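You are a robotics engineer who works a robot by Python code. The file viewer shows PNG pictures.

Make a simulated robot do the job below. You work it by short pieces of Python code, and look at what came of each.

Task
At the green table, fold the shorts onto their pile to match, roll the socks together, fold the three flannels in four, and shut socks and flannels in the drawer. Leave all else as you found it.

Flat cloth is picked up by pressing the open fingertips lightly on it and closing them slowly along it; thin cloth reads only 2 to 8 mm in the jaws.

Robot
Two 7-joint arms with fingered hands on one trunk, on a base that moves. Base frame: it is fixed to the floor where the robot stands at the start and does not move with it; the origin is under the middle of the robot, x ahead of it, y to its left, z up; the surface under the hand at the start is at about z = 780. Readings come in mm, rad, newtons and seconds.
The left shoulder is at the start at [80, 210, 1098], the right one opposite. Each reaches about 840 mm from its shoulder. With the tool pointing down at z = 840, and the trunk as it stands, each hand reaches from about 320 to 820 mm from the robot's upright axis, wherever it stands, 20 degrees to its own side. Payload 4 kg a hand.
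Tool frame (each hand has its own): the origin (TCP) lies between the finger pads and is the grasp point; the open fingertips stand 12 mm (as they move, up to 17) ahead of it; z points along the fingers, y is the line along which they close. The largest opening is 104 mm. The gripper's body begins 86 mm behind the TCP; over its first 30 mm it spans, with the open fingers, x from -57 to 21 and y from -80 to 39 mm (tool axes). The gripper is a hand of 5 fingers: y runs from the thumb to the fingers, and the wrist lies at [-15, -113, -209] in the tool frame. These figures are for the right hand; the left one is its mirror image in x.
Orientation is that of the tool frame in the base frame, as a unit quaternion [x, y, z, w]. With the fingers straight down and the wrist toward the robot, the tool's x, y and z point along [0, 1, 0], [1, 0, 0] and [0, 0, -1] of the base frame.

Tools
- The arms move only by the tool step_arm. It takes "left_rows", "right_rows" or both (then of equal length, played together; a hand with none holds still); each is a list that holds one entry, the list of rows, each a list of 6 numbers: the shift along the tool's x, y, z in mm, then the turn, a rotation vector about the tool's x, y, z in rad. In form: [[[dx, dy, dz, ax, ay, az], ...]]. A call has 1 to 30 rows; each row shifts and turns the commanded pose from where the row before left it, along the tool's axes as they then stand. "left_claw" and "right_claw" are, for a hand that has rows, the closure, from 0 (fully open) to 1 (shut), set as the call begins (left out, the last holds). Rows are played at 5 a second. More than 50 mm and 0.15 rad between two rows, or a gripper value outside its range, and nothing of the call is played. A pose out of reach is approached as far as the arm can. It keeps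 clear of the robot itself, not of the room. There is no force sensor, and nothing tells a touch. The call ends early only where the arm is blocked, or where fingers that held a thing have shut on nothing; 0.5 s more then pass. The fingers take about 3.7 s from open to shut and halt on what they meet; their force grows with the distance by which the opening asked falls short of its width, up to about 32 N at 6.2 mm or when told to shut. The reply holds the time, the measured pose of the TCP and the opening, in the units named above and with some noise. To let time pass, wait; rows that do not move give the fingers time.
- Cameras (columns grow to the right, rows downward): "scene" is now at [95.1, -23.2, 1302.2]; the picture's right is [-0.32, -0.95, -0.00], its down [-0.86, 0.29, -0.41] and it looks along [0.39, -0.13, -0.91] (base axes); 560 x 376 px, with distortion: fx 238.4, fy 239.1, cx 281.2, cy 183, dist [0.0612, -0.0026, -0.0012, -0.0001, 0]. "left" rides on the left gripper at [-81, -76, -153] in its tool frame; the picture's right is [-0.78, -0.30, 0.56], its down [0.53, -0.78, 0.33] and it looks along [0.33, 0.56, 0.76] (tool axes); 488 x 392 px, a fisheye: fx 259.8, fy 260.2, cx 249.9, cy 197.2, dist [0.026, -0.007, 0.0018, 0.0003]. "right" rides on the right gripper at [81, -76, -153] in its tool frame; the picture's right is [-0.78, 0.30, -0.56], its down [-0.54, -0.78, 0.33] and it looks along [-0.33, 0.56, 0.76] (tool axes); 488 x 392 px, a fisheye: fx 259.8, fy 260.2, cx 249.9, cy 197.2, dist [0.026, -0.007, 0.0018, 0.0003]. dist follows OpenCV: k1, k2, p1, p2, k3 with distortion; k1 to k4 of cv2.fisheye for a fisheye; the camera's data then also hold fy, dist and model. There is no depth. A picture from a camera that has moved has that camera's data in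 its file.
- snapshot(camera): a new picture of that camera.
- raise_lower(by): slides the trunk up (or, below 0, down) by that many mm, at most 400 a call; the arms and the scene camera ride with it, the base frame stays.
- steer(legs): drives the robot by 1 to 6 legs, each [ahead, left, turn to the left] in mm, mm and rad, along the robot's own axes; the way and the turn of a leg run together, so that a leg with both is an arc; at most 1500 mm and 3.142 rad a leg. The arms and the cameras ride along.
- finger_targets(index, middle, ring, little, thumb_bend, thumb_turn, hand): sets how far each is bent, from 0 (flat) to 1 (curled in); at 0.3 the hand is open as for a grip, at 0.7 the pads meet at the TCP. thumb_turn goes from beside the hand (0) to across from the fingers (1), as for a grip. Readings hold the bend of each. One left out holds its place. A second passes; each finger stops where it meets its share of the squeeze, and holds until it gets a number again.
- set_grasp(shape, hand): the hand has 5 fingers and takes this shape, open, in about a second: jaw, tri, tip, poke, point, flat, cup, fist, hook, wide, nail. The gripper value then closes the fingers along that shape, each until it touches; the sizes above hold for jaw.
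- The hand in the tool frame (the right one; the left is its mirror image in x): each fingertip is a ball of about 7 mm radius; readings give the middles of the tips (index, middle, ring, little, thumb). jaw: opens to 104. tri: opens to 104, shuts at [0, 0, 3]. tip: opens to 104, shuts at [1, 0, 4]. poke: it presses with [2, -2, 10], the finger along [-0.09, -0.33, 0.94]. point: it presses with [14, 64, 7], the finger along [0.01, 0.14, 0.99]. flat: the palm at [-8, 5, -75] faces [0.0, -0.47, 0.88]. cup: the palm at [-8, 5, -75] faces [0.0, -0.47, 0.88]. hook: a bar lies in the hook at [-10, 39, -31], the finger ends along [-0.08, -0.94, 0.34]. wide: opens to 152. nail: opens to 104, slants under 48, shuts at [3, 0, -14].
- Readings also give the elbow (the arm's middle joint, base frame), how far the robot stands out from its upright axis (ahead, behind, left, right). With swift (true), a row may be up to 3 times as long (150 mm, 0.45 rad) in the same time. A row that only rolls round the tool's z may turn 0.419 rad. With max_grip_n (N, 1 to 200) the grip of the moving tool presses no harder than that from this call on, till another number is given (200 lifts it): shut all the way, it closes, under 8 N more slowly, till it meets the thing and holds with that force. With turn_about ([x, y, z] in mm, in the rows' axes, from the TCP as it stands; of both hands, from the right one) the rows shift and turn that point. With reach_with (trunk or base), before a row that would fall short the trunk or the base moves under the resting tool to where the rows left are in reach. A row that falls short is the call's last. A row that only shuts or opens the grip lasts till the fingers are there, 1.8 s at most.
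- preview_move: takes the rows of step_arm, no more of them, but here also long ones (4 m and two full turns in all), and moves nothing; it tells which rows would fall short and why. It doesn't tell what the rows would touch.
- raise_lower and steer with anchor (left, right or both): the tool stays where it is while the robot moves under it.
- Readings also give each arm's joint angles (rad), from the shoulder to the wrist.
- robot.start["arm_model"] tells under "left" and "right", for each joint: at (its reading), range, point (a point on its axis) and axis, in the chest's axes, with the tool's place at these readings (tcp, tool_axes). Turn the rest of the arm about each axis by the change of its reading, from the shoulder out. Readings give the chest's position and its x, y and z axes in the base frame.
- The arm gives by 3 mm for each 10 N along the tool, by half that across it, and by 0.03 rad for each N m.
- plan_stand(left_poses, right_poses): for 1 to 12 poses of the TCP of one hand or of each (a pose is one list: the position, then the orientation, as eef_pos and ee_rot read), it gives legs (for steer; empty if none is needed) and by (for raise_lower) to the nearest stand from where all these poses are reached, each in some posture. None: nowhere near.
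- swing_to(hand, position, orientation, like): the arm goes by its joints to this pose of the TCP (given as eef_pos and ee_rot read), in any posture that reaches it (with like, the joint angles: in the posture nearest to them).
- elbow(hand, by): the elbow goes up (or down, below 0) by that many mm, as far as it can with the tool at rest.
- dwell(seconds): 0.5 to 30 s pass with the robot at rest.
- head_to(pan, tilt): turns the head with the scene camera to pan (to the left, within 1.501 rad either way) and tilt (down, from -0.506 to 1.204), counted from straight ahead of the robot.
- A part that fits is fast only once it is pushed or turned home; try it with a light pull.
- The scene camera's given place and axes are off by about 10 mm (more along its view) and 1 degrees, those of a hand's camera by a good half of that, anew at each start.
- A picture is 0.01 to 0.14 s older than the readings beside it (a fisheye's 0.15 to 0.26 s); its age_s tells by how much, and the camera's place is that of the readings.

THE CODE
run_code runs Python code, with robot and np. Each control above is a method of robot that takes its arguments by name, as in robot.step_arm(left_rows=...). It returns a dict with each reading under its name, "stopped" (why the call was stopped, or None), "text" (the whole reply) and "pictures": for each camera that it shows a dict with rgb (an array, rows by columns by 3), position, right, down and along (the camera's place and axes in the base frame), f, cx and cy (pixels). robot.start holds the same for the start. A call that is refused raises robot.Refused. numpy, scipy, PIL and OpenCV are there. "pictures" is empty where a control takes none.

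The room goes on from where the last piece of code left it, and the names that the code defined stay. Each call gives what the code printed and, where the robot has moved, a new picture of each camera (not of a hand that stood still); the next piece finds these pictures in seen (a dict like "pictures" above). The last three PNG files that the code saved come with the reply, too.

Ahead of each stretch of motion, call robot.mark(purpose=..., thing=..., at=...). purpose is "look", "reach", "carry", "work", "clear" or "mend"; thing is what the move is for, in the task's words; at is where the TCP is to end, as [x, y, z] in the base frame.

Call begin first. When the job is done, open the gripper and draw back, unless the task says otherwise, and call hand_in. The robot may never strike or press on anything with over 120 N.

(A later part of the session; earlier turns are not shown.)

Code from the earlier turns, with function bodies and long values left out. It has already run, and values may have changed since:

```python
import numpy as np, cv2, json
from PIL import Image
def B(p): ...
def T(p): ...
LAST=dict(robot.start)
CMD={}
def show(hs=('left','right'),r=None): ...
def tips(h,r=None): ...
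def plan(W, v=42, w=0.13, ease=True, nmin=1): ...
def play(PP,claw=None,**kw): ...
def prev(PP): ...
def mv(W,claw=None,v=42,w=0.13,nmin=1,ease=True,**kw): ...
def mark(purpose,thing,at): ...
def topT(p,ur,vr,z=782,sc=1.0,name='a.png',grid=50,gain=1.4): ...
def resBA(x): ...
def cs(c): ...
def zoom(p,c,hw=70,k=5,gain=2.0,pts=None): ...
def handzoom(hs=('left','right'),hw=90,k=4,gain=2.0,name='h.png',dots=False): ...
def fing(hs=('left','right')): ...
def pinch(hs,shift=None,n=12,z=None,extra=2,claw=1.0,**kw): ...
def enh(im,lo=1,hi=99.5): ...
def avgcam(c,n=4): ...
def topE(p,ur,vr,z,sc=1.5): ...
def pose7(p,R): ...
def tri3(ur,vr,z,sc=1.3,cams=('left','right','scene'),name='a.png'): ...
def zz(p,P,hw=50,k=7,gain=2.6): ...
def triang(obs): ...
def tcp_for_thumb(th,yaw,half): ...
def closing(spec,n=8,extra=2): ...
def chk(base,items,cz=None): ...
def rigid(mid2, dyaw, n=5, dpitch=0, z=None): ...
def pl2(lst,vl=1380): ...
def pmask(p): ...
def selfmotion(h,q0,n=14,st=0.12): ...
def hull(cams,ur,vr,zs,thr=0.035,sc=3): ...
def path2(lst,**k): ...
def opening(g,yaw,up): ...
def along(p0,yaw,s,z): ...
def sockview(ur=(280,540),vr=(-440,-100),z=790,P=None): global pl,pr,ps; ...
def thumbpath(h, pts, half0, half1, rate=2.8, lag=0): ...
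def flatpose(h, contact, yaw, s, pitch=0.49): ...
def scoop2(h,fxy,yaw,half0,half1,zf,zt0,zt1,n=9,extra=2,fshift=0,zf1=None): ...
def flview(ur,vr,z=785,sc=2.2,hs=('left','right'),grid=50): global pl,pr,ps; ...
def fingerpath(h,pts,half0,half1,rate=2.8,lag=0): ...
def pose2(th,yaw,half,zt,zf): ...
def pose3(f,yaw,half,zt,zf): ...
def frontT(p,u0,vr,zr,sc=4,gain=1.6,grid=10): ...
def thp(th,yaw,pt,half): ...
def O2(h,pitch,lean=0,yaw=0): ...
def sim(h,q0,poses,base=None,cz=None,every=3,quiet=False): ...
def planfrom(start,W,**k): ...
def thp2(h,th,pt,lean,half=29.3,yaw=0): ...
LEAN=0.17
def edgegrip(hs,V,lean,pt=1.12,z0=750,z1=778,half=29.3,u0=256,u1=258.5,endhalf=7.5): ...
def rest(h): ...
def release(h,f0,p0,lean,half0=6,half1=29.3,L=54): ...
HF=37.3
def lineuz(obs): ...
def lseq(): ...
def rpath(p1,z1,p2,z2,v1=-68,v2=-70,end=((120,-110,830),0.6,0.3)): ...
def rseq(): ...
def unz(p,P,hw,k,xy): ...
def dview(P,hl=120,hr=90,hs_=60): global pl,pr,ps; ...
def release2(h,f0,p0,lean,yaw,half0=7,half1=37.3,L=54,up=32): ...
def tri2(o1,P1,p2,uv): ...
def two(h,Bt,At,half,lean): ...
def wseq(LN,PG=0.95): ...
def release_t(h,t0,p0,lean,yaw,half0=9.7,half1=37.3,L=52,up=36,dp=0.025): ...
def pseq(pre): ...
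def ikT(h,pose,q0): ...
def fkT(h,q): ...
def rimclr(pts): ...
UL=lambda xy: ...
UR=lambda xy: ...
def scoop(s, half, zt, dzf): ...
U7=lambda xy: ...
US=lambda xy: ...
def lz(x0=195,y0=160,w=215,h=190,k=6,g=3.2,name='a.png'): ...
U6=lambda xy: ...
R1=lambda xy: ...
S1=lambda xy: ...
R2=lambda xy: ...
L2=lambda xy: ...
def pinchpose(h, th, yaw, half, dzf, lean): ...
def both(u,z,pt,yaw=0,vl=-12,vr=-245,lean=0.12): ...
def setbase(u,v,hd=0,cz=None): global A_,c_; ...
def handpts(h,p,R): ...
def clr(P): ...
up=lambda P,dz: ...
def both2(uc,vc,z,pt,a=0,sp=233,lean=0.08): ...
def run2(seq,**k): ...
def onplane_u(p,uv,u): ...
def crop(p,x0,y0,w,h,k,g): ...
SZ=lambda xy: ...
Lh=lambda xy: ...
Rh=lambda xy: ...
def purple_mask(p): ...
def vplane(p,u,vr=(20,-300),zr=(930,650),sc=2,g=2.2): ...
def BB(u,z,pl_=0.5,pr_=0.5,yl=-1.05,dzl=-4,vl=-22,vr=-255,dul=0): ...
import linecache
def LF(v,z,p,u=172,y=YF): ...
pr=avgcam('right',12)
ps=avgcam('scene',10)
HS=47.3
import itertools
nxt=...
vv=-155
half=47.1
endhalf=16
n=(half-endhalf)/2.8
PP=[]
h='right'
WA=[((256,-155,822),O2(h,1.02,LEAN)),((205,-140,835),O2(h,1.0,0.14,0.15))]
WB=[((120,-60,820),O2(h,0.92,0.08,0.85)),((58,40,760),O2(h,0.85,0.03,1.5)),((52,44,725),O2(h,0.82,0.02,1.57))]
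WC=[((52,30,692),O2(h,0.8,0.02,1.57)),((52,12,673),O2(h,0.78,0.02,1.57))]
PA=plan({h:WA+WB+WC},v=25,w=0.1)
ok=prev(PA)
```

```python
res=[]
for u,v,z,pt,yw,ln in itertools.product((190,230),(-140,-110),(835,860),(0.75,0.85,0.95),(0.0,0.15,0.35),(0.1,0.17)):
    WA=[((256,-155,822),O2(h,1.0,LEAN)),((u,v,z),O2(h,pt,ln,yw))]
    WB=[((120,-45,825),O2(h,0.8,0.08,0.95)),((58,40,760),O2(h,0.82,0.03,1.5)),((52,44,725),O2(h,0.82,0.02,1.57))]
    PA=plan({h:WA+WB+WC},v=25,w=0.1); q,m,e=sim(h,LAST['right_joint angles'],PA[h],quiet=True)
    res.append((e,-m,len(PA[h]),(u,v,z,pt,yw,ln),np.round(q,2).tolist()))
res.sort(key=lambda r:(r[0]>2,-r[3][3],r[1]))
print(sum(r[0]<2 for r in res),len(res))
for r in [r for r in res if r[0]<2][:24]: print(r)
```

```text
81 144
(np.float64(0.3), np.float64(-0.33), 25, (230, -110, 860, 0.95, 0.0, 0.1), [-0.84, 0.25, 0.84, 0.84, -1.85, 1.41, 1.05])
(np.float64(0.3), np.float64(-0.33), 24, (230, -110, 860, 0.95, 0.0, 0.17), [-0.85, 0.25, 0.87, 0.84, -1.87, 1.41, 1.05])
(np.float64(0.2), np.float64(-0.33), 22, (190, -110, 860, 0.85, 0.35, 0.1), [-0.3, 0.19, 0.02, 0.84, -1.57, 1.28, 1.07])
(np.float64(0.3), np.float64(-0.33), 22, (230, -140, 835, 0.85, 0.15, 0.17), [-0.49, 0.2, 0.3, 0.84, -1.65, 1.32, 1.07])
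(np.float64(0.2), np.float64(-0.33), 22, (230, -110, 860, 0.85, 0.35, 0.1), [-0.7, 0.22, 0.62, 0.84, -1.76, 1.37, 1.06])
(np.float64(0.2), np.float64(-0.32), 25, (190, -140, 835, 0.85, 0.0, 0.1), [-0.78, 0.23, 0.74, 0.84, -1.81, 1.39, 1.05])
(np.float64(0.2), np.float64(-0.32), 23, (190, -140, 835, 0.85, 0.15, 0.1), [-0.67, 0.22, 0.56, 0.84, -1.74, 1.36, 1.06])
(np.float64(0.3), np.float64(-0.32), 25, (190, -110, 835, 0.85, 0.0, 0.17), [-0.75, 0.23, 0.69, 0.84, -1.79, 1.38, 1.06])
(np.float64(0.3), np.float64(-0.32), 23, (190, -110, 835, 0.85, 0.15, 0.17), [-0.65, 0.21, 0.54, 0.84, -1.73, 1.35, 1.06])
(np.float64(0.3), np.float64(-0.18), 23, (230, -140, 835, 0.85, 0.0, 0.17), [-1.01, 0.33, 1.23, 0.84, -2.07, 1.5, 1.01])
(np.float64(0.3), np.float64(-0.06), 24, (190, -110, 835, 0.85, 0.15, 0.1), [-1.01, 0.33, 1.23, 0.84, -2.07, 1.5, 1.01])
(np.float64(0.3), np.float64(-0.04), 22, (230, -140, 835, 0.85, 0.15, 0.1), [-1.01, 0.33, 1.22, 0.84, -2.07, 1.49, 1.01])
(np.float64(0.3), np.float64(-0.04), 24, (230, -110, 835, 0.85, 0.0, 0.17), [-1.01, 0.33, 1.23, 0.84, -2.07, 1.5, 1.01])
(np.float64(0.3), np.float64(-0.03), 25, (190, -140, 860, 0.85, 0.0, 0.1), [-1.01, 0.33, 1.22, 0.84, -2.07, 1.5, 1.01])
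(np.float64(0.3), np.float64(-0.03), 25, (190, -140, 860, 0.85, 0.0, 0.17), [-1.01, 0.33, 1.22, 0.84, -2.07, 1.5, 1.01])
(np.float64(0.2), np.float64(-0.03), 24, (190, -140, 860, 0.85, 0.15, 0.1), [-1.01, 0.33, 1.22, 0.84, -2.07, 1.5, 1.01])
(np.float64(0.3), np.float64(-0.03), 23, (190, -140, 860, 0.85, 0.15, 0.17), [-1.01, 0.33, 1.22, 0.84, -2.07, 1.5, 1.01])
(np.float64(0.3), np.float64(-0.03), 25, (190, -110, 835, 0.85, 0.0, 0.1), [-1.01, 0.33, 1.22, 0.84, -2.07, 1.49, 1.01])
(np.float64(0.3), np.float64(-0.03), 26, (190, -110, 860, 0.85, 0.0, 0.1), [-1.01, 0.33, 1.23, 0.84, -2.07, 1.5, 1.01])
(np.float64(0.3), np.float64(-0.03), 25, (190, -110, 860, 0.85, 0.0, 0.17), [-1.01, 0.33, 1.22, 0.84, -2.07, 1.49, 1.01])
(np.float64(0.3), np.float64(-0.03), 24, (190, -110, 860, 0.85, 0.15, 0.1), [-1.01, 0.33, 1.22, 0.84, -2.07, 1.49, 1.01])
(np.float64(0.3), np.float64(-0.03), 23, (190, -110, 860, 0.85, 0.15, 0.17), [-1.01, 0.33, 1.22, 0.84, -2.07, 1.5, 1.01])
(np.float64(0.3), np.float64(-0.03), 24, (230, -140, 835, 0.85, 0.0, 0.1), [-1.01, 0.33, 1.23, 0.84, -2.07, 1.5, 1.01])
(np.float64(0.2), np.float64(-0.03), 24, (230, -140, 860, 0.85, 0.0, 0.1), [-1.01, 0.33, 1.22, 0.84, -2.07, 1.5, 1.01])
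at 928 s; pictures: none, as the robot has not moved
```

```python
WB=[((120,-45,825),O2(h,0.8,0.08,0.95)),((58,40,765),O2(h,0.82,0.03,1.5)),((52,42,738),O2(h,0.82,0.02,1.57))]
done=False
for u,v,z,pt,yw,ln in ((230,-110,860,0.85,0.35,0.1),(190,-110,860,0.85,0.35,0.1),(230,-140,835,0.85,0.15,0.17)):
    WA=[((256,-155,822),O2(h,1.0,LEAN)),((u,v,z),O2(h,pt,ln,yw))]
    PA=plan({h:WA+WB},v=20,w=0.085); P3=planfrom({h:WB[-1]},{h:WC})
    print(len(PA[h]),sim(h,LAST['right_joint angles'],PA[h]+P3[h],quiet=True))
    if prev(PA) and prev({h:PA[h]+P3[h]}):
        mark('carry','socks',(52,12,673))
        play(PA); show((h,)); fing((h,)); done=True
        dview((52,60,710),hl=70,hr=100,hs_=40); break
```

```text
22 (array([-0.66556578,  0.21532312,  0.55935713,  0.84319637, -1.74176273,
        1.35533601,  1.06073091]), np.float64(0.31), np.float64(0.3))
every row is in reach
every row is in reach
right tcp [ 50.6  39.6 736.5] ypr [1.576 0.814 0.017] d_cmd [-1.4 -2.4 -1.5] w 13.0 elbow [-208. -280.  876.] q [-0.67  0.14  0.37  1.11 -1.64  1.26  1.27]
t 933.0 chest [-300.4  -89.  1175.1] hd -0.003 out [560.0, 270.0, 570.0, 300.0]
right bend [0.63, 0.65, 0.7, 0.7, 0.65, 1.0] tips(tool) [[5.6, 14.9, 5.0], [-10.7, 14.5, 3.3], [3.6, -13.0, 2.7]] tipz [744.  744.7 741.6 725.2]
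at 933 s; pictures: scene, right, h.png
```

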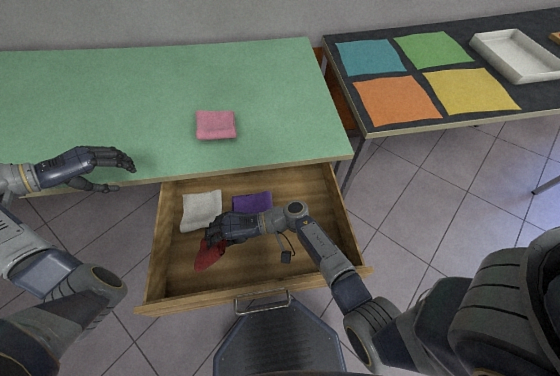

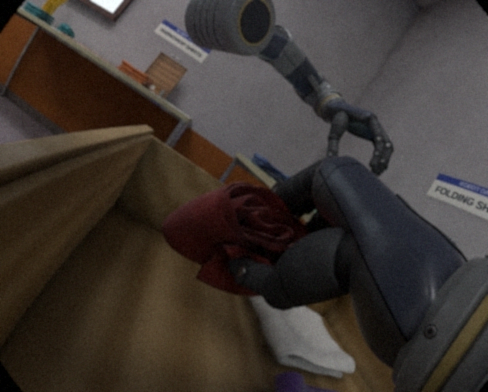

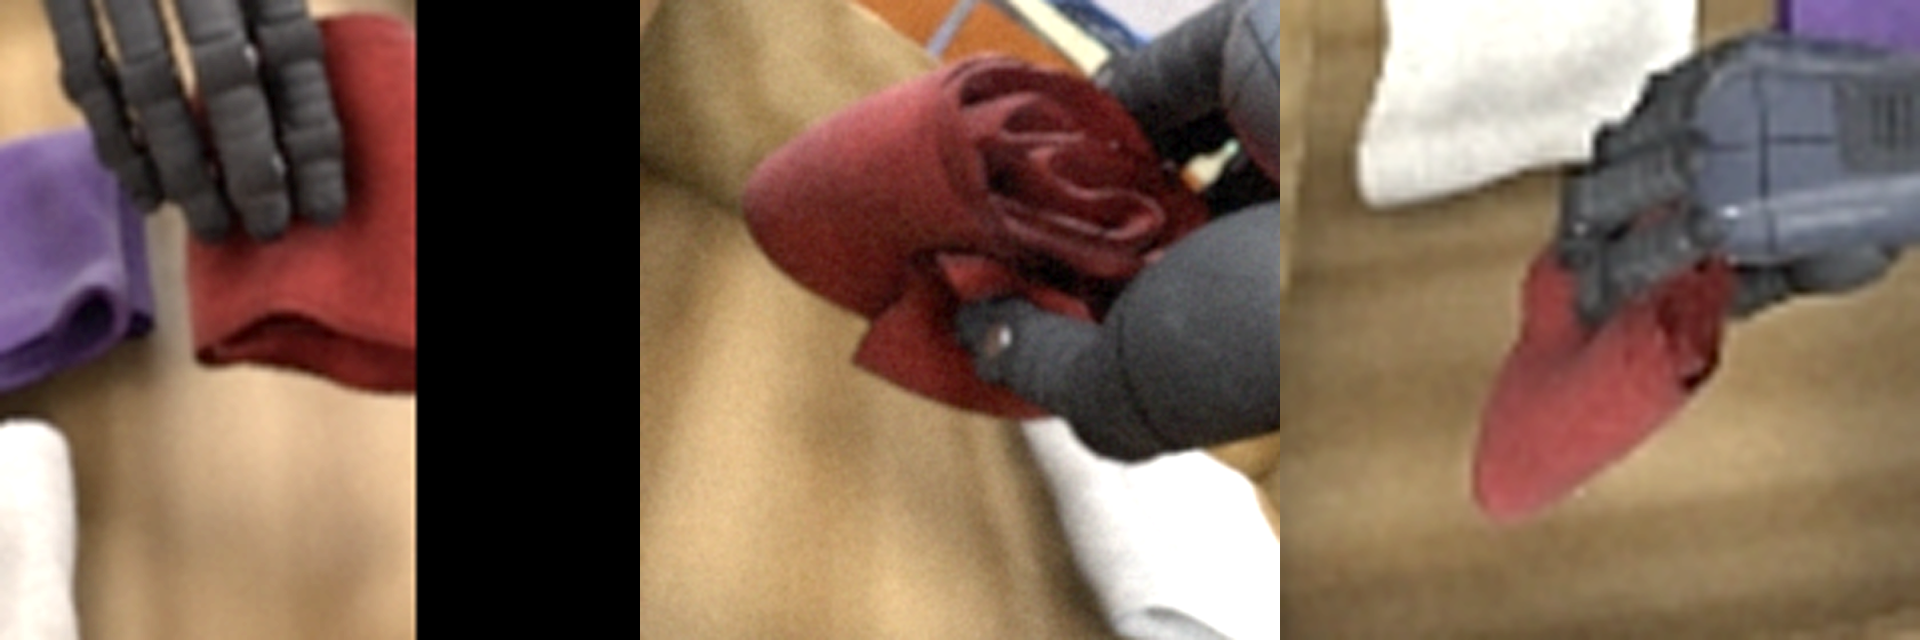

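```python
WC=[((51,38,714),O2(h,0.82,0.02,1.57)),((54,18,690),O2(h,0.8,0.02,1.57)),((57,-6,670),O2(h,0.8,0.02,1.57))]
PA=plan({h:WC},v=11); print([round(clr(handpts(h,T(p),R)[18:])) for p,R in PA[h]])
if prev(PA):
    mark('carry','socks',(57,-6,670))
    play(PA); show((h,)); fing((h,)); print(np.round(tips(h),1))
    dview((52,15,665),hl=70,hr=100,hs_=40)
```

```text
[39, 32, 24, 20, 19, 20, 21, 22, 22, 23]
every row is in reach
right tcp [ 56.4  -8.5 668.8] ypr [1.576 0.797 0.018] d_cmd [-0.6 -2.5 -1.2] w 12.7 elbow [-187. -272.  878.] q [-0.49  0.22  0.41  0.81 -1.72  1.4   1.03]
t 935.5 chest [-300.4  -89.1 1175.1] hd -0.003 out [560.0, 270.0, 570.0, 300.0]
right bend [0.63, 0.65, 0.7, 0.7, 0.65, 1.0] tips(tool) [[5.6, 14.9, 5.0], [-10.7, 14.5, 3.3], [3.6, -13.0, 2.7]] tipz [676.  676.7 673.8 657.7]
[[ 50.7   5.4 676. ]
 [ 67.    4.2 676.7]
 [ 84.7  -2.4 673.8]
 [ 98.2  -9.7 683.5]
 [ 52.8 -15.7 657.7]]
at 936 s; pictures: scene, right, h.png
```

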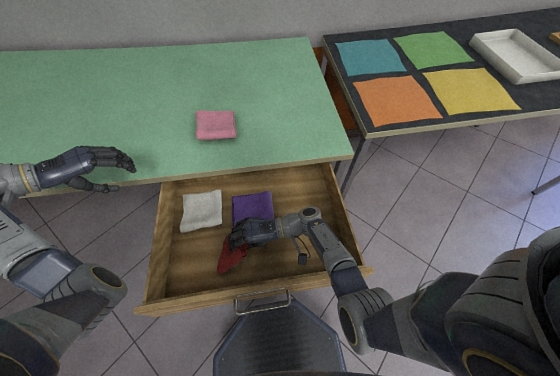

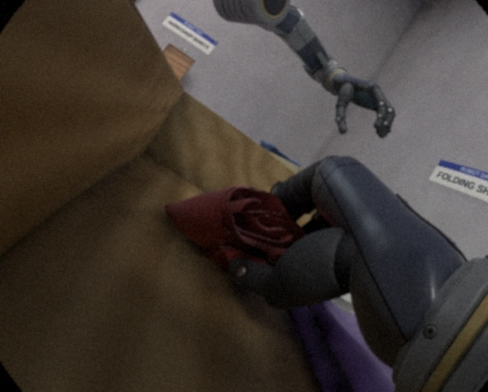

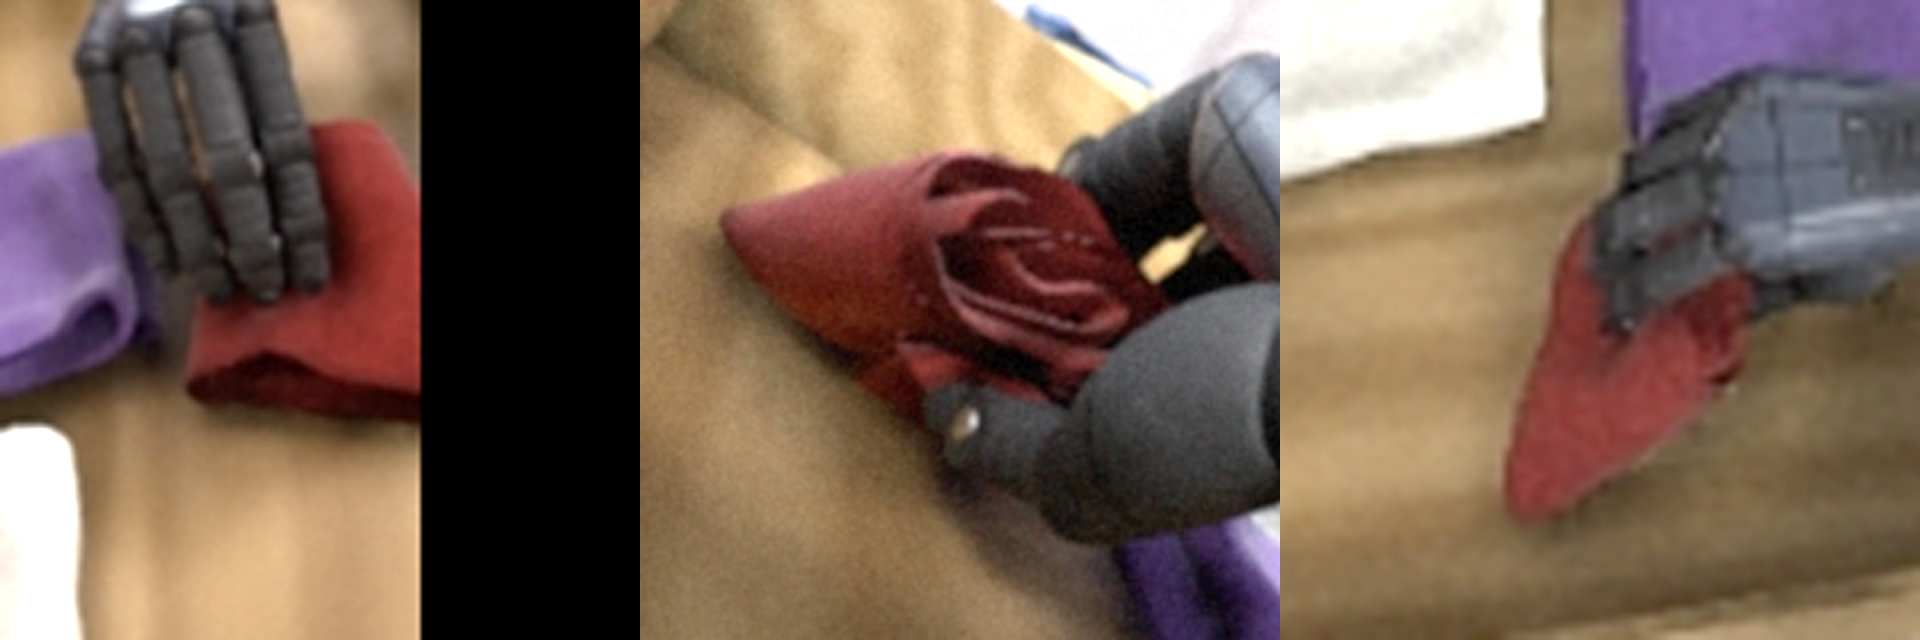

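```python
t0=T(CMD[h][0]+CMD[h][1]@np.array([0,-14,2.8])); print(t0)
t0[2]=657.5
rl=release_t(h,t0,0.8,0.02,1.57,half0=14,half1=42.3,L=62,up=45,dp=0.035)
print([np.round(T(p+R@np.array([6,min(42.3,14+2.8*(i+0.5)),4]))).tolist() for i,(p,R) in enumerate(rl)])
print([round(clr(handpts(h,T(p),R)[18:])) for p,R in rl])
if prev({h:rl}):
    mark('clear','socks',T(rl[-1][0]))
    play({h:rl},{h:1-70/104},max_grip_n=200); show((h,))
    dview((45,10,665),hl=70,hr=100,hs_=40)
    topT(ps,(-60,160),(-140,140),z=665,sc=3,name='a.png',grid=20,gain=1.9)
```

```text
[ 56.93783564 -13.74565154 658.00662608]
[[51.0, 8.0, 679.0], [51.0, 12.0, 683.0], [51.0, 14.0, 687.0], [51.0, 13.0, 691.0], [51.0, 12.0, 694.0], [51.0, 9.0, 696.0], [51.0, 5.0, 698.0], [51.0, 2.0, 701.0], [51.0, -0.0, 706.0], [51.0, -1.0, 716.0], [51.0, -1.0, 729.0], [51.0, -2.0, 744.0]]
[23, 23, 23, 23, 23, 23, 23, 25, 31, 42, 57, 71]
every row is in reach
right tcp [ 55.8 -43.1 724.7] ypr [1.57  0.519 0.022] d_cmd [-1.1 -2.6 -1.2] w 69.4 elbow [-222. -292.  875.] q [-0.5   0.08  0.35  1.35 -1.98  1.39  1.51]
t 938.4 chest [-300.6  -89.2 1175.1] hd -0.003 out [560.0, 270.0, 570.0, 300.0]
at 938 s; pictures: scene, right, h.png, a.png
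```

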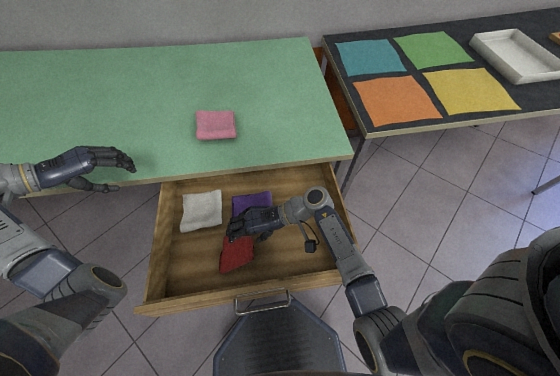

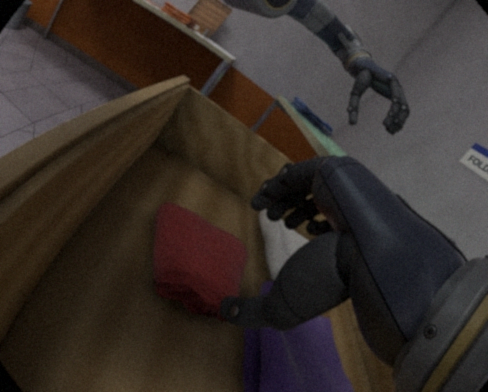

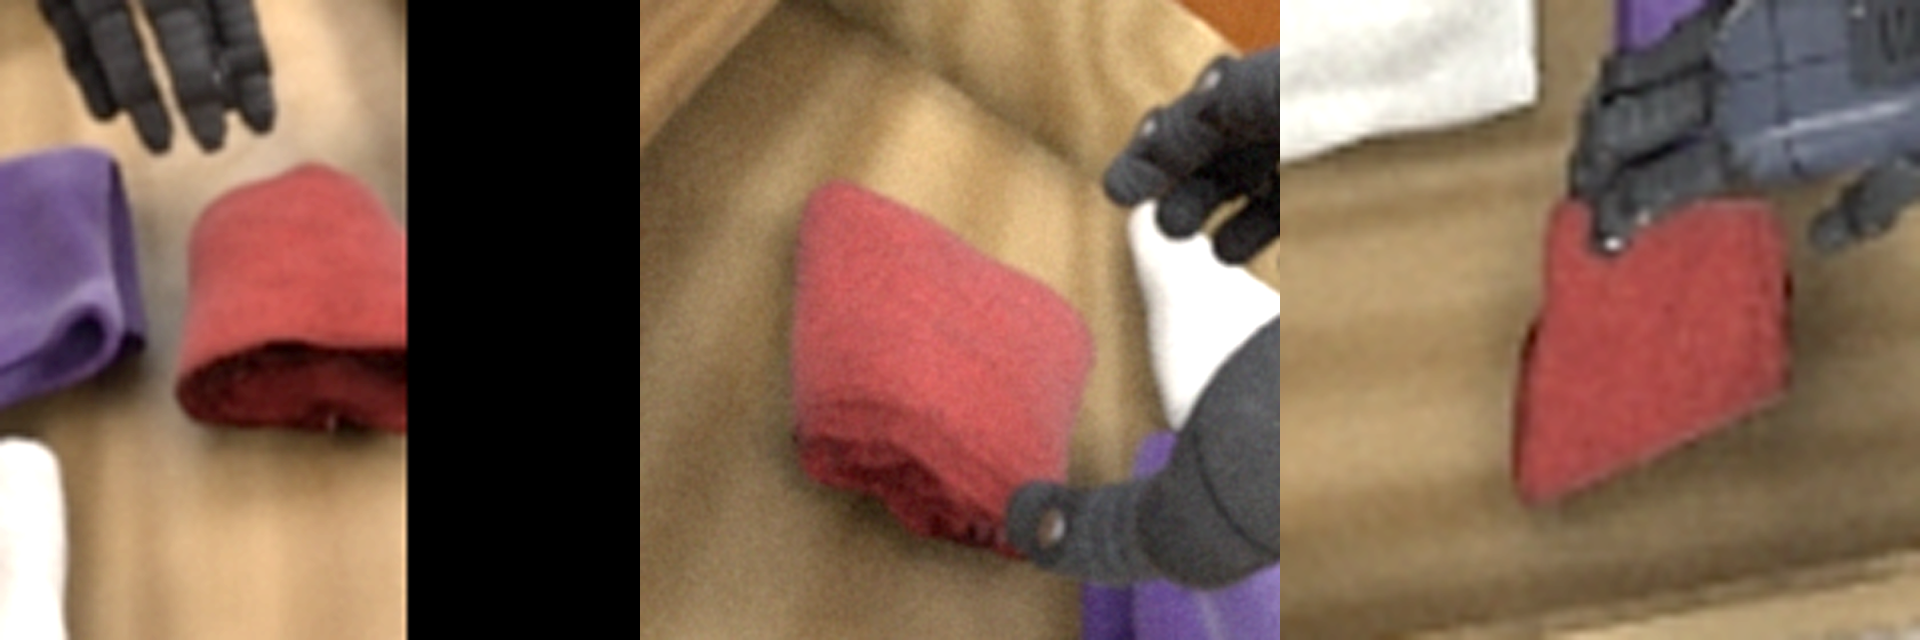

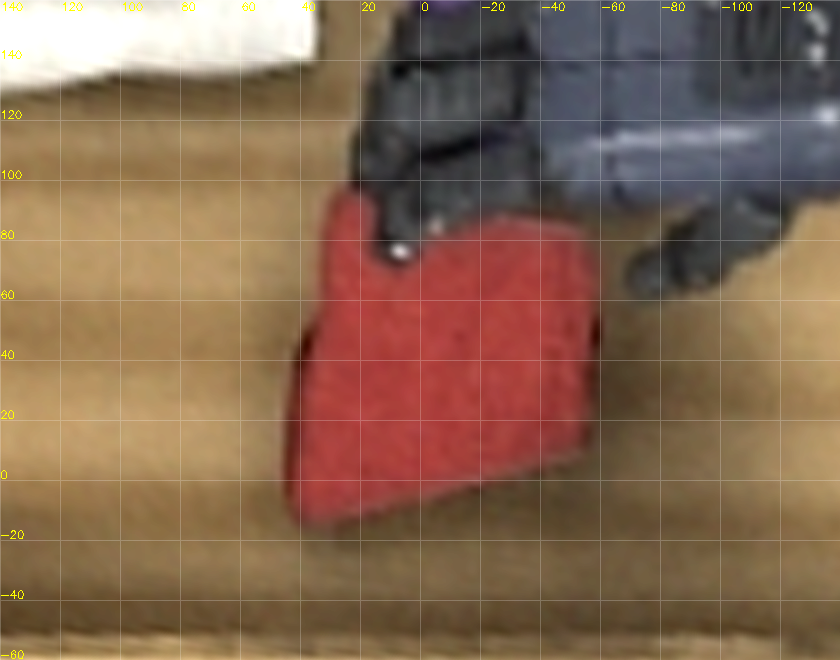

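```python
h='right'; VP=22; VL=-232
def pinkseq(y0):
    A=[((70,-50,800),O2(h,0.55,0.05,1.35)),((200,-30,865),O2(h,0.6,0.12,0.65)),thp2(h,(370,10,845),0.6,LEAN,HF,y0),thp2(h,(432,VP,815),0.6,LEAN,HF,y0)]
    Bq=[thp2(h,(432,VP,798.7),0.6,LEAN,HF,y0),thp2(h,(282,VP,798.7),0.6,LEAN,HF,0),thp2(h,(282,VP,820),0.62,LEAN,HF),thp2(h,(234,VP,821),0.76,LEAN,HF),thp2(h,(211,VP,788),0.92,LEAN,HF),thp2(h,(226,VP,759),1.0,LEAN,HF),thp2(h,(253,VP,764),1.0,LEAN,HF),((265,VP,795),O2(h,1.0,LEAN))]
    Cq=[((265,VP-10,803),O2(h,1.0,LEAN)),((265,VL,803),O2(h,1.0,LEAN))]+[((u,VL,z),O2(h,p,LEAN)) for u,z,p in ((246,792,0.75),(218,752,0.66),(200,708,0.58),(190,680,0.55),(182,666,0.56))]
    return A,Bq,Cq
for y0 in (0.0,0.3):
    A,Bq,Cq=pinkseq(y0); PA=plan({h:A},v=38); PB=planfrom({h:A[-1]},{h:Bq}); PC=planfrom({h:Bq[-1]},{h:Cq})
    print(y0,sim(h,LAST['right_joint angles'],PA[h]+PB[h]+PC[h],every=3)[1:]); prev(PA); prev({h:PA[h]+PB[h]+PC[h]})
```

```text
right 2 [ 73. -50. 805.] [-0.51 -0.02  0.35  1.68 -1.99  1.26  1.85] el [-247. -304.  876.] e 0.0 m 0.75
   right 5 [140. -40. 853.] [-0.56  0.02  0.29  1.78 -2.23  0.91  2.26] el [-239. -301.  875.] e 0.1 m 0.64
   right 8 [237. -23. 866.] [-0.65  0.21  0.27  1.62 -2.78  0.61  2.83] el [-191. -268.  878.] e 0.1 m 0.08
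   right 11 [347.  -1. 868.] [-1.12  1.33  2.01  1.19 -2.75  0.45  1.21] el [-111.  -26. 1113.] e 0.2 m 0.11
   right 14 [446.  19. 848.] [-0.74  1.06  1.08  0.44 -2.22 -0.19  1.5 ] el [ -44. -113. 1021.] e 0.3 m 0.4
   right 17 [427.  22. 822.] [-0.76  0.98  0.95  0.47 -2.19 -0.22  1.63] el [ -59. -120.  997.] e 0.1 m 0.43
   right 20 [315.  22. 822.] [-1.33  0.99  1.65  1.08 -2.06  0.01  1.13] el [-181.  -50. 1011.] e 0.1 m 0.54
   right 23 [238.  22. 836.] [-1.61  0.42  1.11  1.26 -2.02 -0.44  1.8 ] el [-245. -186.  898.] e 0.0 m 0.26
   right 26 [265.  22. 795.] [-1.25  0.4   0.75  0.91 -2.52 -0.65  2.39] el [-203. -196.  894.] e 0.2 m 0.34
   right 29 [267. -72. 803.] [-1.27  0.17  0.81  1.19 -2.44 -0.5   2.44] el [-226. -260.  877.] e 0.1 m 0.42
   right 32 [ 270. -195.  803.] [-1.14 -0.05  0.88  1.34 -2.79 -0.36  2.94] el [-249. -317.  877.] e 0.1 m 0.07
   right 35 [ 243. -232.  789.] [-0.4  -0.12  0.29  1.57 -2.58  0.07  2.74] el [-277. -315.  880.] e 0.3 m 0.27
   right 38 [ 192. -232.  684.] [-0.4  -0.2   0.24  1.4  -2.59 -0.    2.79] el [-297. -324.  885.] e 0.3 m 0.21
   right 39 [ 182. -232.  666.] [-0.55 -0.22  0.33  1.34 -2.57 -0.09  2.82] el [-298. -336.  887.] e 0.2 m 0.18
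0.0 (np.float64(0.03), np.float64(1.0))
every row is in reach
every row is in reach
   right 2 [ 73. -50. 805.] [-0.51 -0.02  0.35  1.68 -1.99  1.26  1.85] el [-247. -304.  876.] e 0.0 m 0.75
   right 5 [140. -40. 853.] [-0.56  0.02  0.29  1.78 -2.23  0.91  2.26] el [-239. -301.  875.] e 0.1 m 0.64
   right 8 [238. -22. 866.] [-0.62  0.23  0.27  1.6  -2.65  0.66  2.69] el [-186. -266.  879.] e 0.0 m 0.22
   right 11 [346.   6. 868.] [-0.97  0.73  1.01  1.17 -2.83  0.56  2.31] el [-129. -131.  944.] e 2.2 m 0.03
   right 14 [445.  27. 848.] [-0.66  1.09  1.25  0.47 -2.77  0.23  1.76] el [ -27. -122. 1031.] e 0.1 m 0.1
   right 17 [430.  28. 822.] [-0.73  1.06  1.36  0.48 -2.37  0.13  1.33] el [ -43. -111. 1024.] e 0.1 m 0.44
   right 20 [315.  22. 822.] [-1.32  0.99  1.66  1.09 -2.48  0.06  1.54] el [-179.  -49. 1013.] e 0.1 m 0.38
   right 23 [240.  22. 837.] [-1.68  0.51  1.31  1.27 -2.24 -0.35  1.89] el [-258. -158.  912.] e 0.0 m 0.19
   right 26 [265.  22. 795.] [-1.3   0.42  0.85  0.91 -2.61 -0.64  2.43] el [-207. -188.  896.] e 0.2 m 0.25
   right 29 [267. -72. 803.] [-1.35  0.18  0.92  1.19 -2.51 -0.48  2.48] el [-229. -253.  878.] e 0.1 m 0.35
   right 32 [ 270. -195.  803.] [-1.26 -0.06  0.99  1.34 -2.75 -0.37  2.91] el [-248. -321.  877.] e 0.1 m 0.09
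   right 35 [ 243. -232.  789.] [-0.37 -0.12  0.26  1.57 -2.55  0.07  2.7 ] el [-277. -314.  880.] e 0.2 m 0.3
   right 38 [ 192. -232.  684.] [-0.41 -0.2   0.25  1.4  -2.55 -0.    2.75] el [-296. -325.  885.] e 0.1 m 0.25
   right 39 [ 182. -232.  666.] [-0.57 -0.22  0.34  1.34 -2.53 -0.09  2.79] el [-297. -337.  887.] e 0.2 m 0.21
0.3 (np.float64(0.03), np.float64(6.1))
right hand would fall short: row 13 (row 13: joint 5 at its end (1 is at the shoulder); short by 29.0 mm and 0.052 rad; another posture of the arm reaches the last pose; with reach_with the robot looks for a place from which the rows are in reach)
right hand would fall short: row 10, 11, 14 (row 10: joint 5 at its end (1 is at the shoulder); short by 29.0 mm and 0.052 rad; another posture of the arm reaches the last pose; with reach_with the robot looks for a place from which the rows are in reach)
at 938 s; pictures: scene
```

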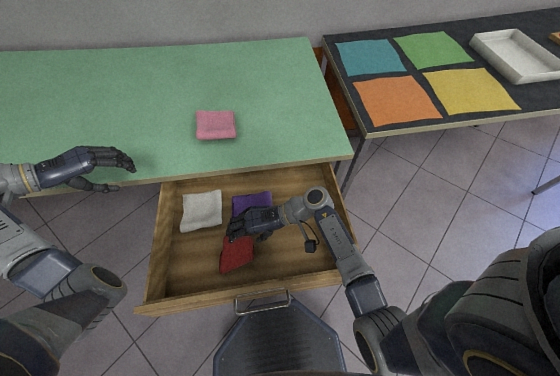

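```python
h='left'; VP=22; VL=-220
A=[((310,150,875),O2(h,0.58,0.1,-0.55)),thp2(h,(400,50,840),0.6,LEAN,HF,-0.1),thp2(h,(432,VP,815),0.6,LEAN,HF,0)]
Bq=[thp2(h,(432,VP,798.7),0.6,LEAN,HF),thp2(h,(282,VP,798.7),0.6,LEAN,HF,0),thp2(h,(282,VP,820),0.62,LEAN,HF),thp2(h,(234,VP,821),0.76,LEAN,HF),thp2(h,(211,VP,788),0.92,LEAN,HF),thp2(h,(226,VP,759),1.0,LEAN,HF),thp2(h,(253,VP,764),1.0,LEAN,HF),((265,VP,795),O2(h,1.0,LEAN))]
Cq=[((265,VP-10,803),O2(h,1.0,LEAN)),((265,VL,803),O2(h,1.0,0.1))]+[((u,VL,z),O2(h,p,l,-0.03)) for u,z,p,l in ((246,792,0.75,0.08),(218,752,0.66,0.06),(200,708,0.58,0.04),(190,680,0.55,0.03),(182,666,0.56,0.03))]
RW=[((62,-90,810),O2('right',0.5,0.03,1.5)),((100,-290,855),O2('right',0.5,0.05,1.25)),((130,-440,862),O2('right',0.5,0.05,1.05))]
PA=plan({h:A,'right':RW},v=38); PB=planfrom({h:A[-1]},{h:Bq}); PC=planfrom({h:Bq[-1]},{h:Cq})
print(sim(h,LAST['left_joint angles'],PA[h]+PB[h]+PC[h],every=3)[1:]); print(sim('right',LAST['right_joint angles'],PA['right'],every=4)[1:])
prev(PA); prev({h:PA[h]+PB[h]+PC[h]})
print([round(clr(handpts(h,T(p),R)[18:])) for p,R in PC[h]]); print([round(clr(handpts('right',T(p),R))) for p,R in PA['right']])
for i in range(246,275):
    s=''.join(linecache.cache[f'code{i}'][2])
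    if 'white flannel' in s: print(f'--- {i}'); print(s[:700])
```

```text
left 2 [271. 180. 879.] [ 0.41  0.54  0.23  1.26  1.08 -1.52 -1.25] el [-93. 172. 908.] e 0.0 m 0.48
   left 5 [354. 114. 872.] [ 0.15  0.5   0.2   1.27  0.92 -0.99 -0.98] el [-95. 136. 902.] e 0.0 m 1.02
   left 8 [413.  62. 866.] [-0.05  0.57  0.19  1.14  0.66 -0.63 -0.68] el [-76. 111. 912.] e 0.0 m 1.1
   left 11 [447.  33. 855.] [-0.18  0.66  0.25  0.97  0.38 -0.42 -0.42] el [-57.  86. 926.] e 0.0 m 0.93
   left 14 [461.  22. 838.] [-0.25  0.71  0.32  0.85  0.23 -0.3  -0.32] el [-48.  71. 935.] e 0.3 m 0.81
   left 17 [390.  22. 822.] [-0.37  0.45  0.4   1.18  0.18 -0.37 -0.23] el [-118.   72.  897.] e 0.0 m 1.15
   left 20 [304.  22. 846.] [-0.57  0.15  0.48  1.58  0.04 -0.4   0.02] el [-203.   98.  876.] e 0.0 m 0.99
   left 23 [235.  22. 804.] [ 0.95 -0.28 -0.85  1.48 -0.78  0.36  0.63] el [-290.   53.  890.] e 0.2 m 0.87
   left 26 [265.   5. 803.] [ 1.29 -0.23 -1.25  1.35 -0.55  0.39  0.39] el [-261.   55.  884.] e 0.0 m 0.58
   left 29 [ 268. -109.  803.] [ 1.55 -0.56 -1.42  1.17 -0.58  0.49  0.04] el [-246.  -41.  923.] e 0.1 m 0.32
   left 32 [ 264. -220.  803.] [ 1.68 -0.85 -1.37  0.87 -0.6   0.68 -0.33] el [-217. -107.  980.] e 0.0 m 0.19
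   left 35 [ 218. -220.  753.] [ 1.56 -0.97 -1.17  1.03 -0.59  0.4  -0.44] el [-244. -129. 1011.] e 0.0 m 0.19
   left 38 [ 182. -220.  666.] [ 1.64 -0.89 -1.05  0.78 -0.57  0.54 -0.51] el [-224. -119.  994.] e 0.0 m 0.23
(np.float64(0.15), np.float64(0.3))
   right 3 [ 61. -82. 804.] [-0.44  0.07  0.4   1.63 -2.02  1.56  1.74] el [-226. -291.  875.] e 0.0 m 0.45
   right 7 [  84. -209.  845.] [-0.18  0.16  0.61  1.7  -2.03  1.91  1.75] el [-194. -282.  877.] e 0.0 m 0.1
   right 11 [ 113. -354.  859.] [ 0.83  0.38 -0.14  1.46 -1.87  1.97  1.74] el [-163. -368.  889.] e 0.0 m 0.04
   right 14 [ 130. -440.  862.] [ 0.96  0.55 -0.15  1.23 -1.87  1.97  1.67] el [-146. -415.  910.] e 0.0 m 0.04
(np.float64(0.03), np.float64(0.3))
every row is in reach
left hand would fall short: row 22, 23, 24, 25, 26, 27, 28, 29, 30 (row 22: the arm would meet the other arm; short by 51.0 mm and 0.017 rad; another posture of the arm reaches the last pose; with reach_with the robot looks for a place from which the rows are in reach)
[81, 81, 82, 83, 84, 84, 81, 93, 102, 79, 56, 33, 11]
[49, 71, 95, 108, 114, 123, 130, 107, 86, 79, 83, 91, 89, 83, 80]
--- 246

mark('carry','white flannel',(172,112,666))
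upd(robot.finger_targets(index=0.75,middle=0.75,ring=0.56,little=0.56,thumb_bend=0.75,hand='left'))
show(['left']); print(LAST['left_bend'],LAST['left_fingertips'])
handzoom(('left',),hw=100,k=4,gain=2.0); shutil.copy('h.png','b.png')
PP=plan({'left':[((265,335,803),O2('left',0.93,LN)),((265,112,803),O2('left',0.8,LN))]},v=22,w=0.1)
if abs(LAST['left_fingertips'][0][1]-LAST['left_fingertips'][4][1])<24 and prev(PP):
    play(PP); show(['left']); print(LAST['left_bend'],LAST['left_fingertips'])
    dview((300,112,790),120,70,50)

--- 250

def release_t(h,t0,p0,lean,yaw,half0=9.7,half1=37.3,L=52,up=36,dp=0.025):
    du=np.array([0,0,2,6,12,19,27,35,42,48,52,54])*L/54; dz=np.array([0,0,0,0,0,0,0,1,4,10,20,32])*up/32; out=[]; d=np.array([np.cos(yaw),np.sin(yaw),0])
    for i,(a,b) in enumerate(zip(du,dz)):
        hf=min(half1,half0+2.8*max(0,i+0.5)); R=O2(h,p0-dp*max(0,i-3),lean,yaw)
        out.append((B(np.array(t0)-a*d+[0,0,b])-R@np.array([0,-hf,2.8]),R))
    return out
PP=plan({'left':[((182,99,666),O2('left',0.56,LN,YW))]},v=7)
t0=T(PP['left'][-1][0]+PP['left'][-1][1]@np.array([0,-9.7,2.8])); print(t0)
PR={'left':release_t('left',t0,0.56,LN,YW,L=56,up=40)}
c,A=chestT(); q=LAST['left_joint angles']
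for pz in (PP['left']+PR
at 938 s; pictures: scene
```

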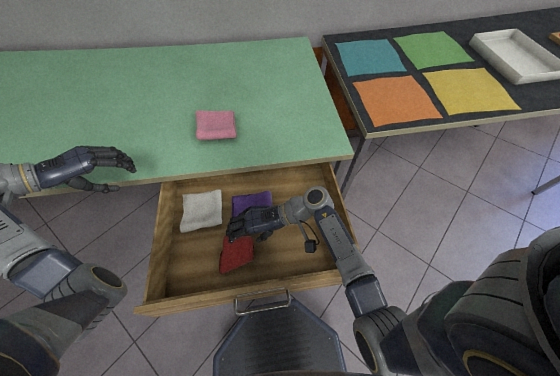

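```python
h='left'; BV=-218; dv=BV-(-89.2)
RW=[((62,-80,810),O2('right',0.5,0.03,1.45)),((90,-210,855),O2('right',0.5,0.05,1.05)),((110,-320,862),O2('right',0.5,0.05,0.75))]
PR_=plan({'right':RW},v=38); print(sim('right',LAST['right_joint angles'],PR_['right'],every=4)[1:]); prev(PR_)
st=(T(CMD[h][0])+[0,dv,0],CMD[h][1])
A=[((310,70,875),O2(h,0.58,0.1,-0.55)),thp2(h,(400,30,840),0.6,LEAN,HF,-0.1),thp2(h,(432,VP,815),0.6,LEAN,HF,0)]
Cq=[((265,VP-10,803),O2(h,1.0,LEAN)),((265,VL+6,803),O2(h,0.8,0.1,-0.05))]+[((u,VL,z),O2(h,p,l,-0.08)) for u,z,p,l in ((246,792,0.75,0.08),(218,752,0.66,0.06),(200,708,0.58,0.04),(190,680,0.55,0.03),(182,666,0.56,0.03))]
Dq=[((150,VL,712),O2(h,0.4,0.03,-0.08)),((120,-150,810),O2(h,0.8,0.0,0)),((-50,-70,818),O2(h,1.1,0,0)),((-144,-68,798),O2(h,1.05,0,0)),((-146,-67,700),O2(h,0.97,0,0)),((-111,-70,680),O2(h,1.0,0,0)),((241,-70,680),O2(h,1.05,0,0))]
PA=planfrom({h:st},{h:A}); PB=planfrom({h:A[-1]},{h:Bq}); PC=planfrom({h:Bq[-1]},{h:Cq}); PD=planfrom({h:Cq[-1]},{h:Dq})
print(sim(h,LAST['left_joint angles'],PA[h]+PB[h]+PC[h]+PD[h],base=(-301,BV,0),every=3)[1:])
print([round(clr(handpts(h,T(p),R)[18:])) for p,R in PC[h]+PD[h]])
```

```text
right 3 [  66. -101.  824.] [-0.42 -0.    0.43  1.77 -2.02  1.5   1.85] el [-244. -299.  876.] e 0.0 m 0.51
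   right 7 [  95. -237.  858.] [-0.19 -0.02  0.66  1.89 -1.99  1.62  1.93] el [-246. -290.  876.] e 0.0 m 0.39
   right 10 [ 110. -320.  862.] [-0.06  0.06  0.79  1.86 -2.02  1.68  1.93] el [-221. -284.  875.] e 0.0 m 0.33
(np.float64(0.33), np.float64(0.0))
every row is in reach
   left 2 [261.  85. 880.] [ 0.49  0.59  0.24  1.19  1.08 -1.61 -1.31] el [-87.  59. 915.] e 0.0 m 0.4
   left 5 [352.  54. 872.] [ 0.27  0.57  0.25  1.18  0.97 -1.09 -1.09] el [-81.  28. 912.] e 0.0 m 0.91
   left 8 [448.  24. 851.] [ 0.07  0.69  0.25  0.91  0.75 -0.55 -0.84] el [-47.   1. 932.] e 0.0 m 0.87
   left 11 [427.  22. 822.] [ 0.04  0.59  0.26  0.96  0.77 -0.48 -0.83] el [-72.  -5. 915.] e 0.1 m 0.93
   left 14 [315.  22. 822.] [-0.    0.21  0.29  1.46  0.73 -0.59 -0.7 ] el [-178.  -13.  878.] e 0.0 m 1.11
   left 17 [238.  22. 836.] [ 0.   -0.12  0.29  1.64  1.56 -0.42 -1.44] el [-278.  -13.  880.] e 0.1 m 0.93
   left 20 [265.  22. 795.] [ 0.09 -0.02  0.2   1.3   2.25 -0.56 -2.2 ] el [-248.  -13.  876.] e 0.1 m 0.61
   left 23 [268. -64. 803.] [ 0.02 -0.06 -0.04  1.42  2.69 -0.25 -2.62] el [-261.   -7.  877.] e 0.1 m 0.17
   left 26 [ 271. -178.  803.] [ 1.44 -0.33 -1.5   1.39  2.69 -0.12 -2.95] el [-254. -101.  891.] e 0.3 m 0.05
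   left 29 [ 216. -220.  748.] [ 1.26 -0.53 -1.26  1.39  2.48 -0.04 -2.96] el [-288. -150.  919.] e 0.0 m 0.04
   left 32 [ 182. -220.  666.] [ 1.33 -0.61 -1.09  1.19  2.33 -0.22 -2.97] el [-282. -177.  934.] e 0.0 m 0.03
   left 35 [ 141. -208.  747.] [ 0.96 -0.69 -0.98  1.62  2.28  0.09 -2.85] el [-350. -160.  950.] e 0.0 m 0.16
   left 38 [ 102. -132.  813.] [ 0.78 -0.85 -0.56  1.8   2.32 -0.44 -2.84] el [-399. -165.  990.] e 0.0 m 0.16
   left 41 [ -8. -78. 818.] [ 0.59 -1.02 -0.12  1.75  2.5  -1.   -2.82] el [-445. -152. 1034.] e 0.0 m 0.13
   left 44 [-130.  -68.  807.] [ 0.79 -1.12  0.26  1.57  2.33 -1.58 -2.65] el [-415. -208. 1062.] e 0.1 m 0.03
   left 47 [-142.  -67.  693.] [ 0.73 -0.85  0.28  1.12  2.27 -1.6  -2.79] el [-397. -169.  992.] e 0.0 m 0.21
   left 50 [-21. -73. 680.] [ 0.9  -0.7  -0.01  1.13  2.23 -1.38 -2.8 ] el [-351. -170.  958.] e 0.0 m 0.2
   left 53 [103. -75. 680.] [ 1.14 -0.52 -0.41  1.07  2.25 -1.13 -2.84] el [-299. -154.  924.] e 0.0 m 0.16
   left 56 [220. -71. 680.] [ 1.68 -0.32 -1.16  0.83  2.45 -0.96 -2.97] el [-230. -109.  893.] e 0.0 m 0.03
   left 57 [241. -70. 680.] [ 1.84 -0.31 -1.34  0.8   2.47 -0.93 -2.97] el [-216. -104.  891.] e 3.6 m 0.03
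(np.float64(0.03), np.float64(3.6))
[82, 85, 90, 96, 101, 107, 114, 98, 77, 56, 33, 12, 40, 76, 90, 100, 101, 88, 86, 87, 104, 131, 169, 205, 214, 213, 209, 171, 130, 88, 47, 6, 0, 0, 0, 0, 0]
at 938 s; pictures: scene
```

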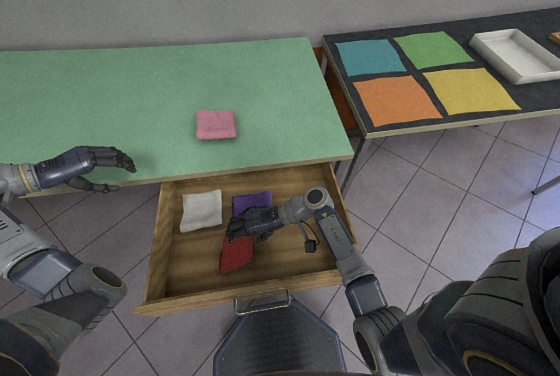

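```python
h='left'
A=[((290,175,878),O2(h,0.58,0.1,-0.6)),thp2(h,(390,60,845),0.6,LEAN,HF,-0.12),thp2(h,(430,VP,818),0.6,LEAN,HF,0)]
PA=plan({h:A,'right':RW},v=36)
if prev(PA):
    mark('reach','pink flannel',thp2(h,(430,VP,798.7),0.6,LEAN,HF,0)[0])
    play(PA,{h:1-60/104}); show(); print(np.round(tips(h)[4],1))
    pl=avgcam('left'); ps=avgcam('scene'); pr=avgcam('right')
    Image.fromarray(np.hstack([topT(pl,(350,560),(-80,120),z=793,sc=3.5,name=None,grid=20,gain=1.8),topT(ps,(350,560),(-80,120),z=793,sc=3.5,name=None,grid=20,gain=1.4)])).save('a.png')
```

```text
every row is in reach
left tcp [459.1  21.2 841.1] ypr [-0.     0.601 -0.173] d_cmd [-0.2 -1.2 -0.1] w 58.5 elbow [-52.  70. 932.] q [-0.24  0.69  0.31  0.88  0.23 -0.32 -0.3 ]
right tcp [ 110.5 -321.4  860.7] ypr [0.759 0.498 0.052] d_cmd [ 0.5 -1.4 -1.3] w 69.4 elbow [-222. -287.  875.] q [-0.02  0.06  0.75  1.86 -2.02  1.69  1.92]
t 942.0 chest [-300.1  -90.7 1175.1] hd -0.003 out [810.0, 270.0, 290.0, 450.0]
[429.9  20.  816.9]
at 942 s; pictures: scene, right, left, a.png
```

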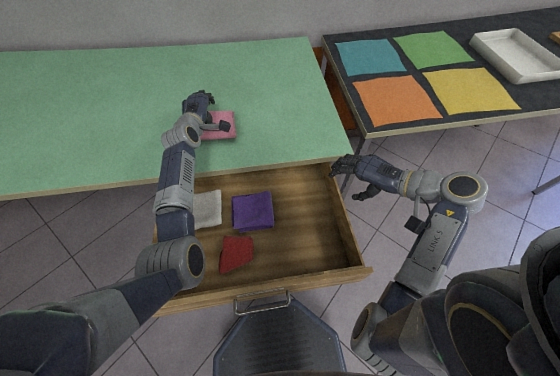

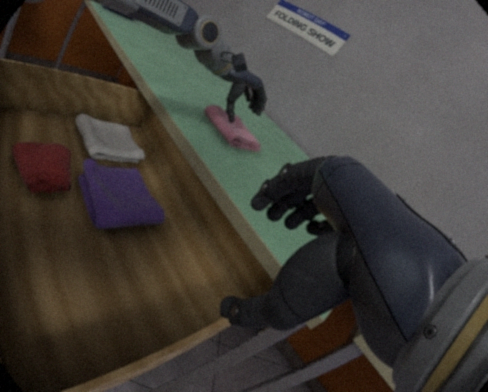

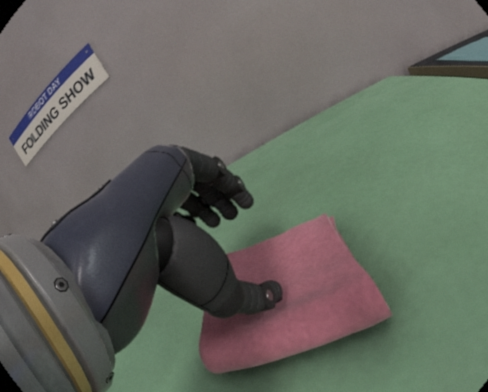

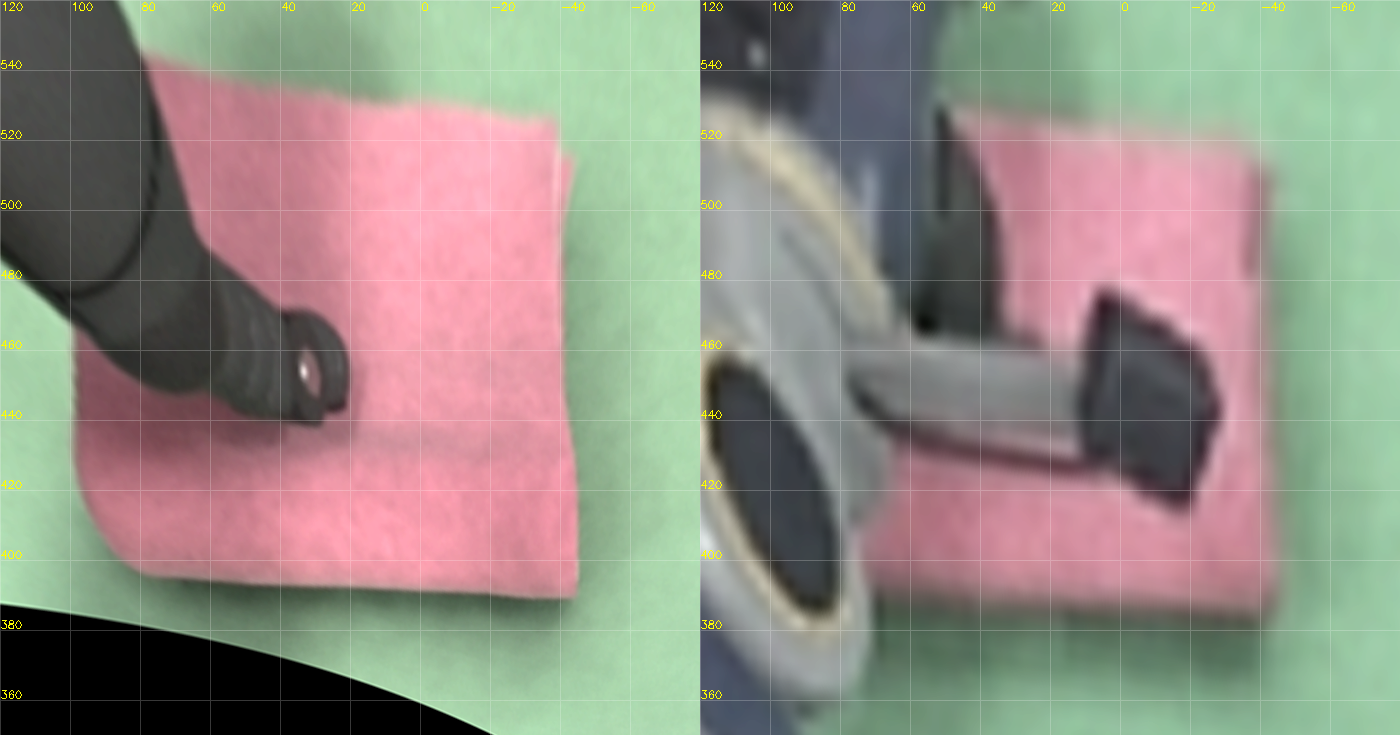

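```python
VP=23
mv({h:[thp2(h,(435,VP+1,806),0.6,LEAN,36.6),thp2(h,(436,VP+1,798.9),0.6,LEAN,36.6)]},v=6); print(np.round(tips(h)[4],1))
mark('carry','pink flannel',thp2(h,(282,VP,798.7),0.6,LEAN,HF)[0])
mv({h:[thp2(h,(282,VP+1,798.9),0.6,LEAN,36.6)]},v=18); show((h,)); print(np.round(tips(h)[4],1))
pl=avgcam('left'); ps=avgcam('scene'); pr=avgcam('right')
Image.fromarray(np.hstack([topT(pl,(200,410),(-80,120),z=790,sc=3.5,name=None,grid=20,gain=1.8),cv2.resize(zz(pr,(300,22,790),60,6,2.6),(735,735))])).save('a.png')
```

```text
[435.9  23.  799.8]
left tcp [310.   24.  823.7] ypr [-0.     0.604 -0.173] d_cmd [-0.8 -0.5  2. ] w 60.3 elbow [-196.   97.  877.] q [-0.48  0.18  0.4   1.51  0.09 -0.42 -0.01]
t 945.7 chest [-301.2  -90.7 1175.2] hd -0.003 out [660.0, 270.0, 300.0, 450.0]
[280.4  23.1 799.4]
at 946 s; pictures: scene, left, a.png
```

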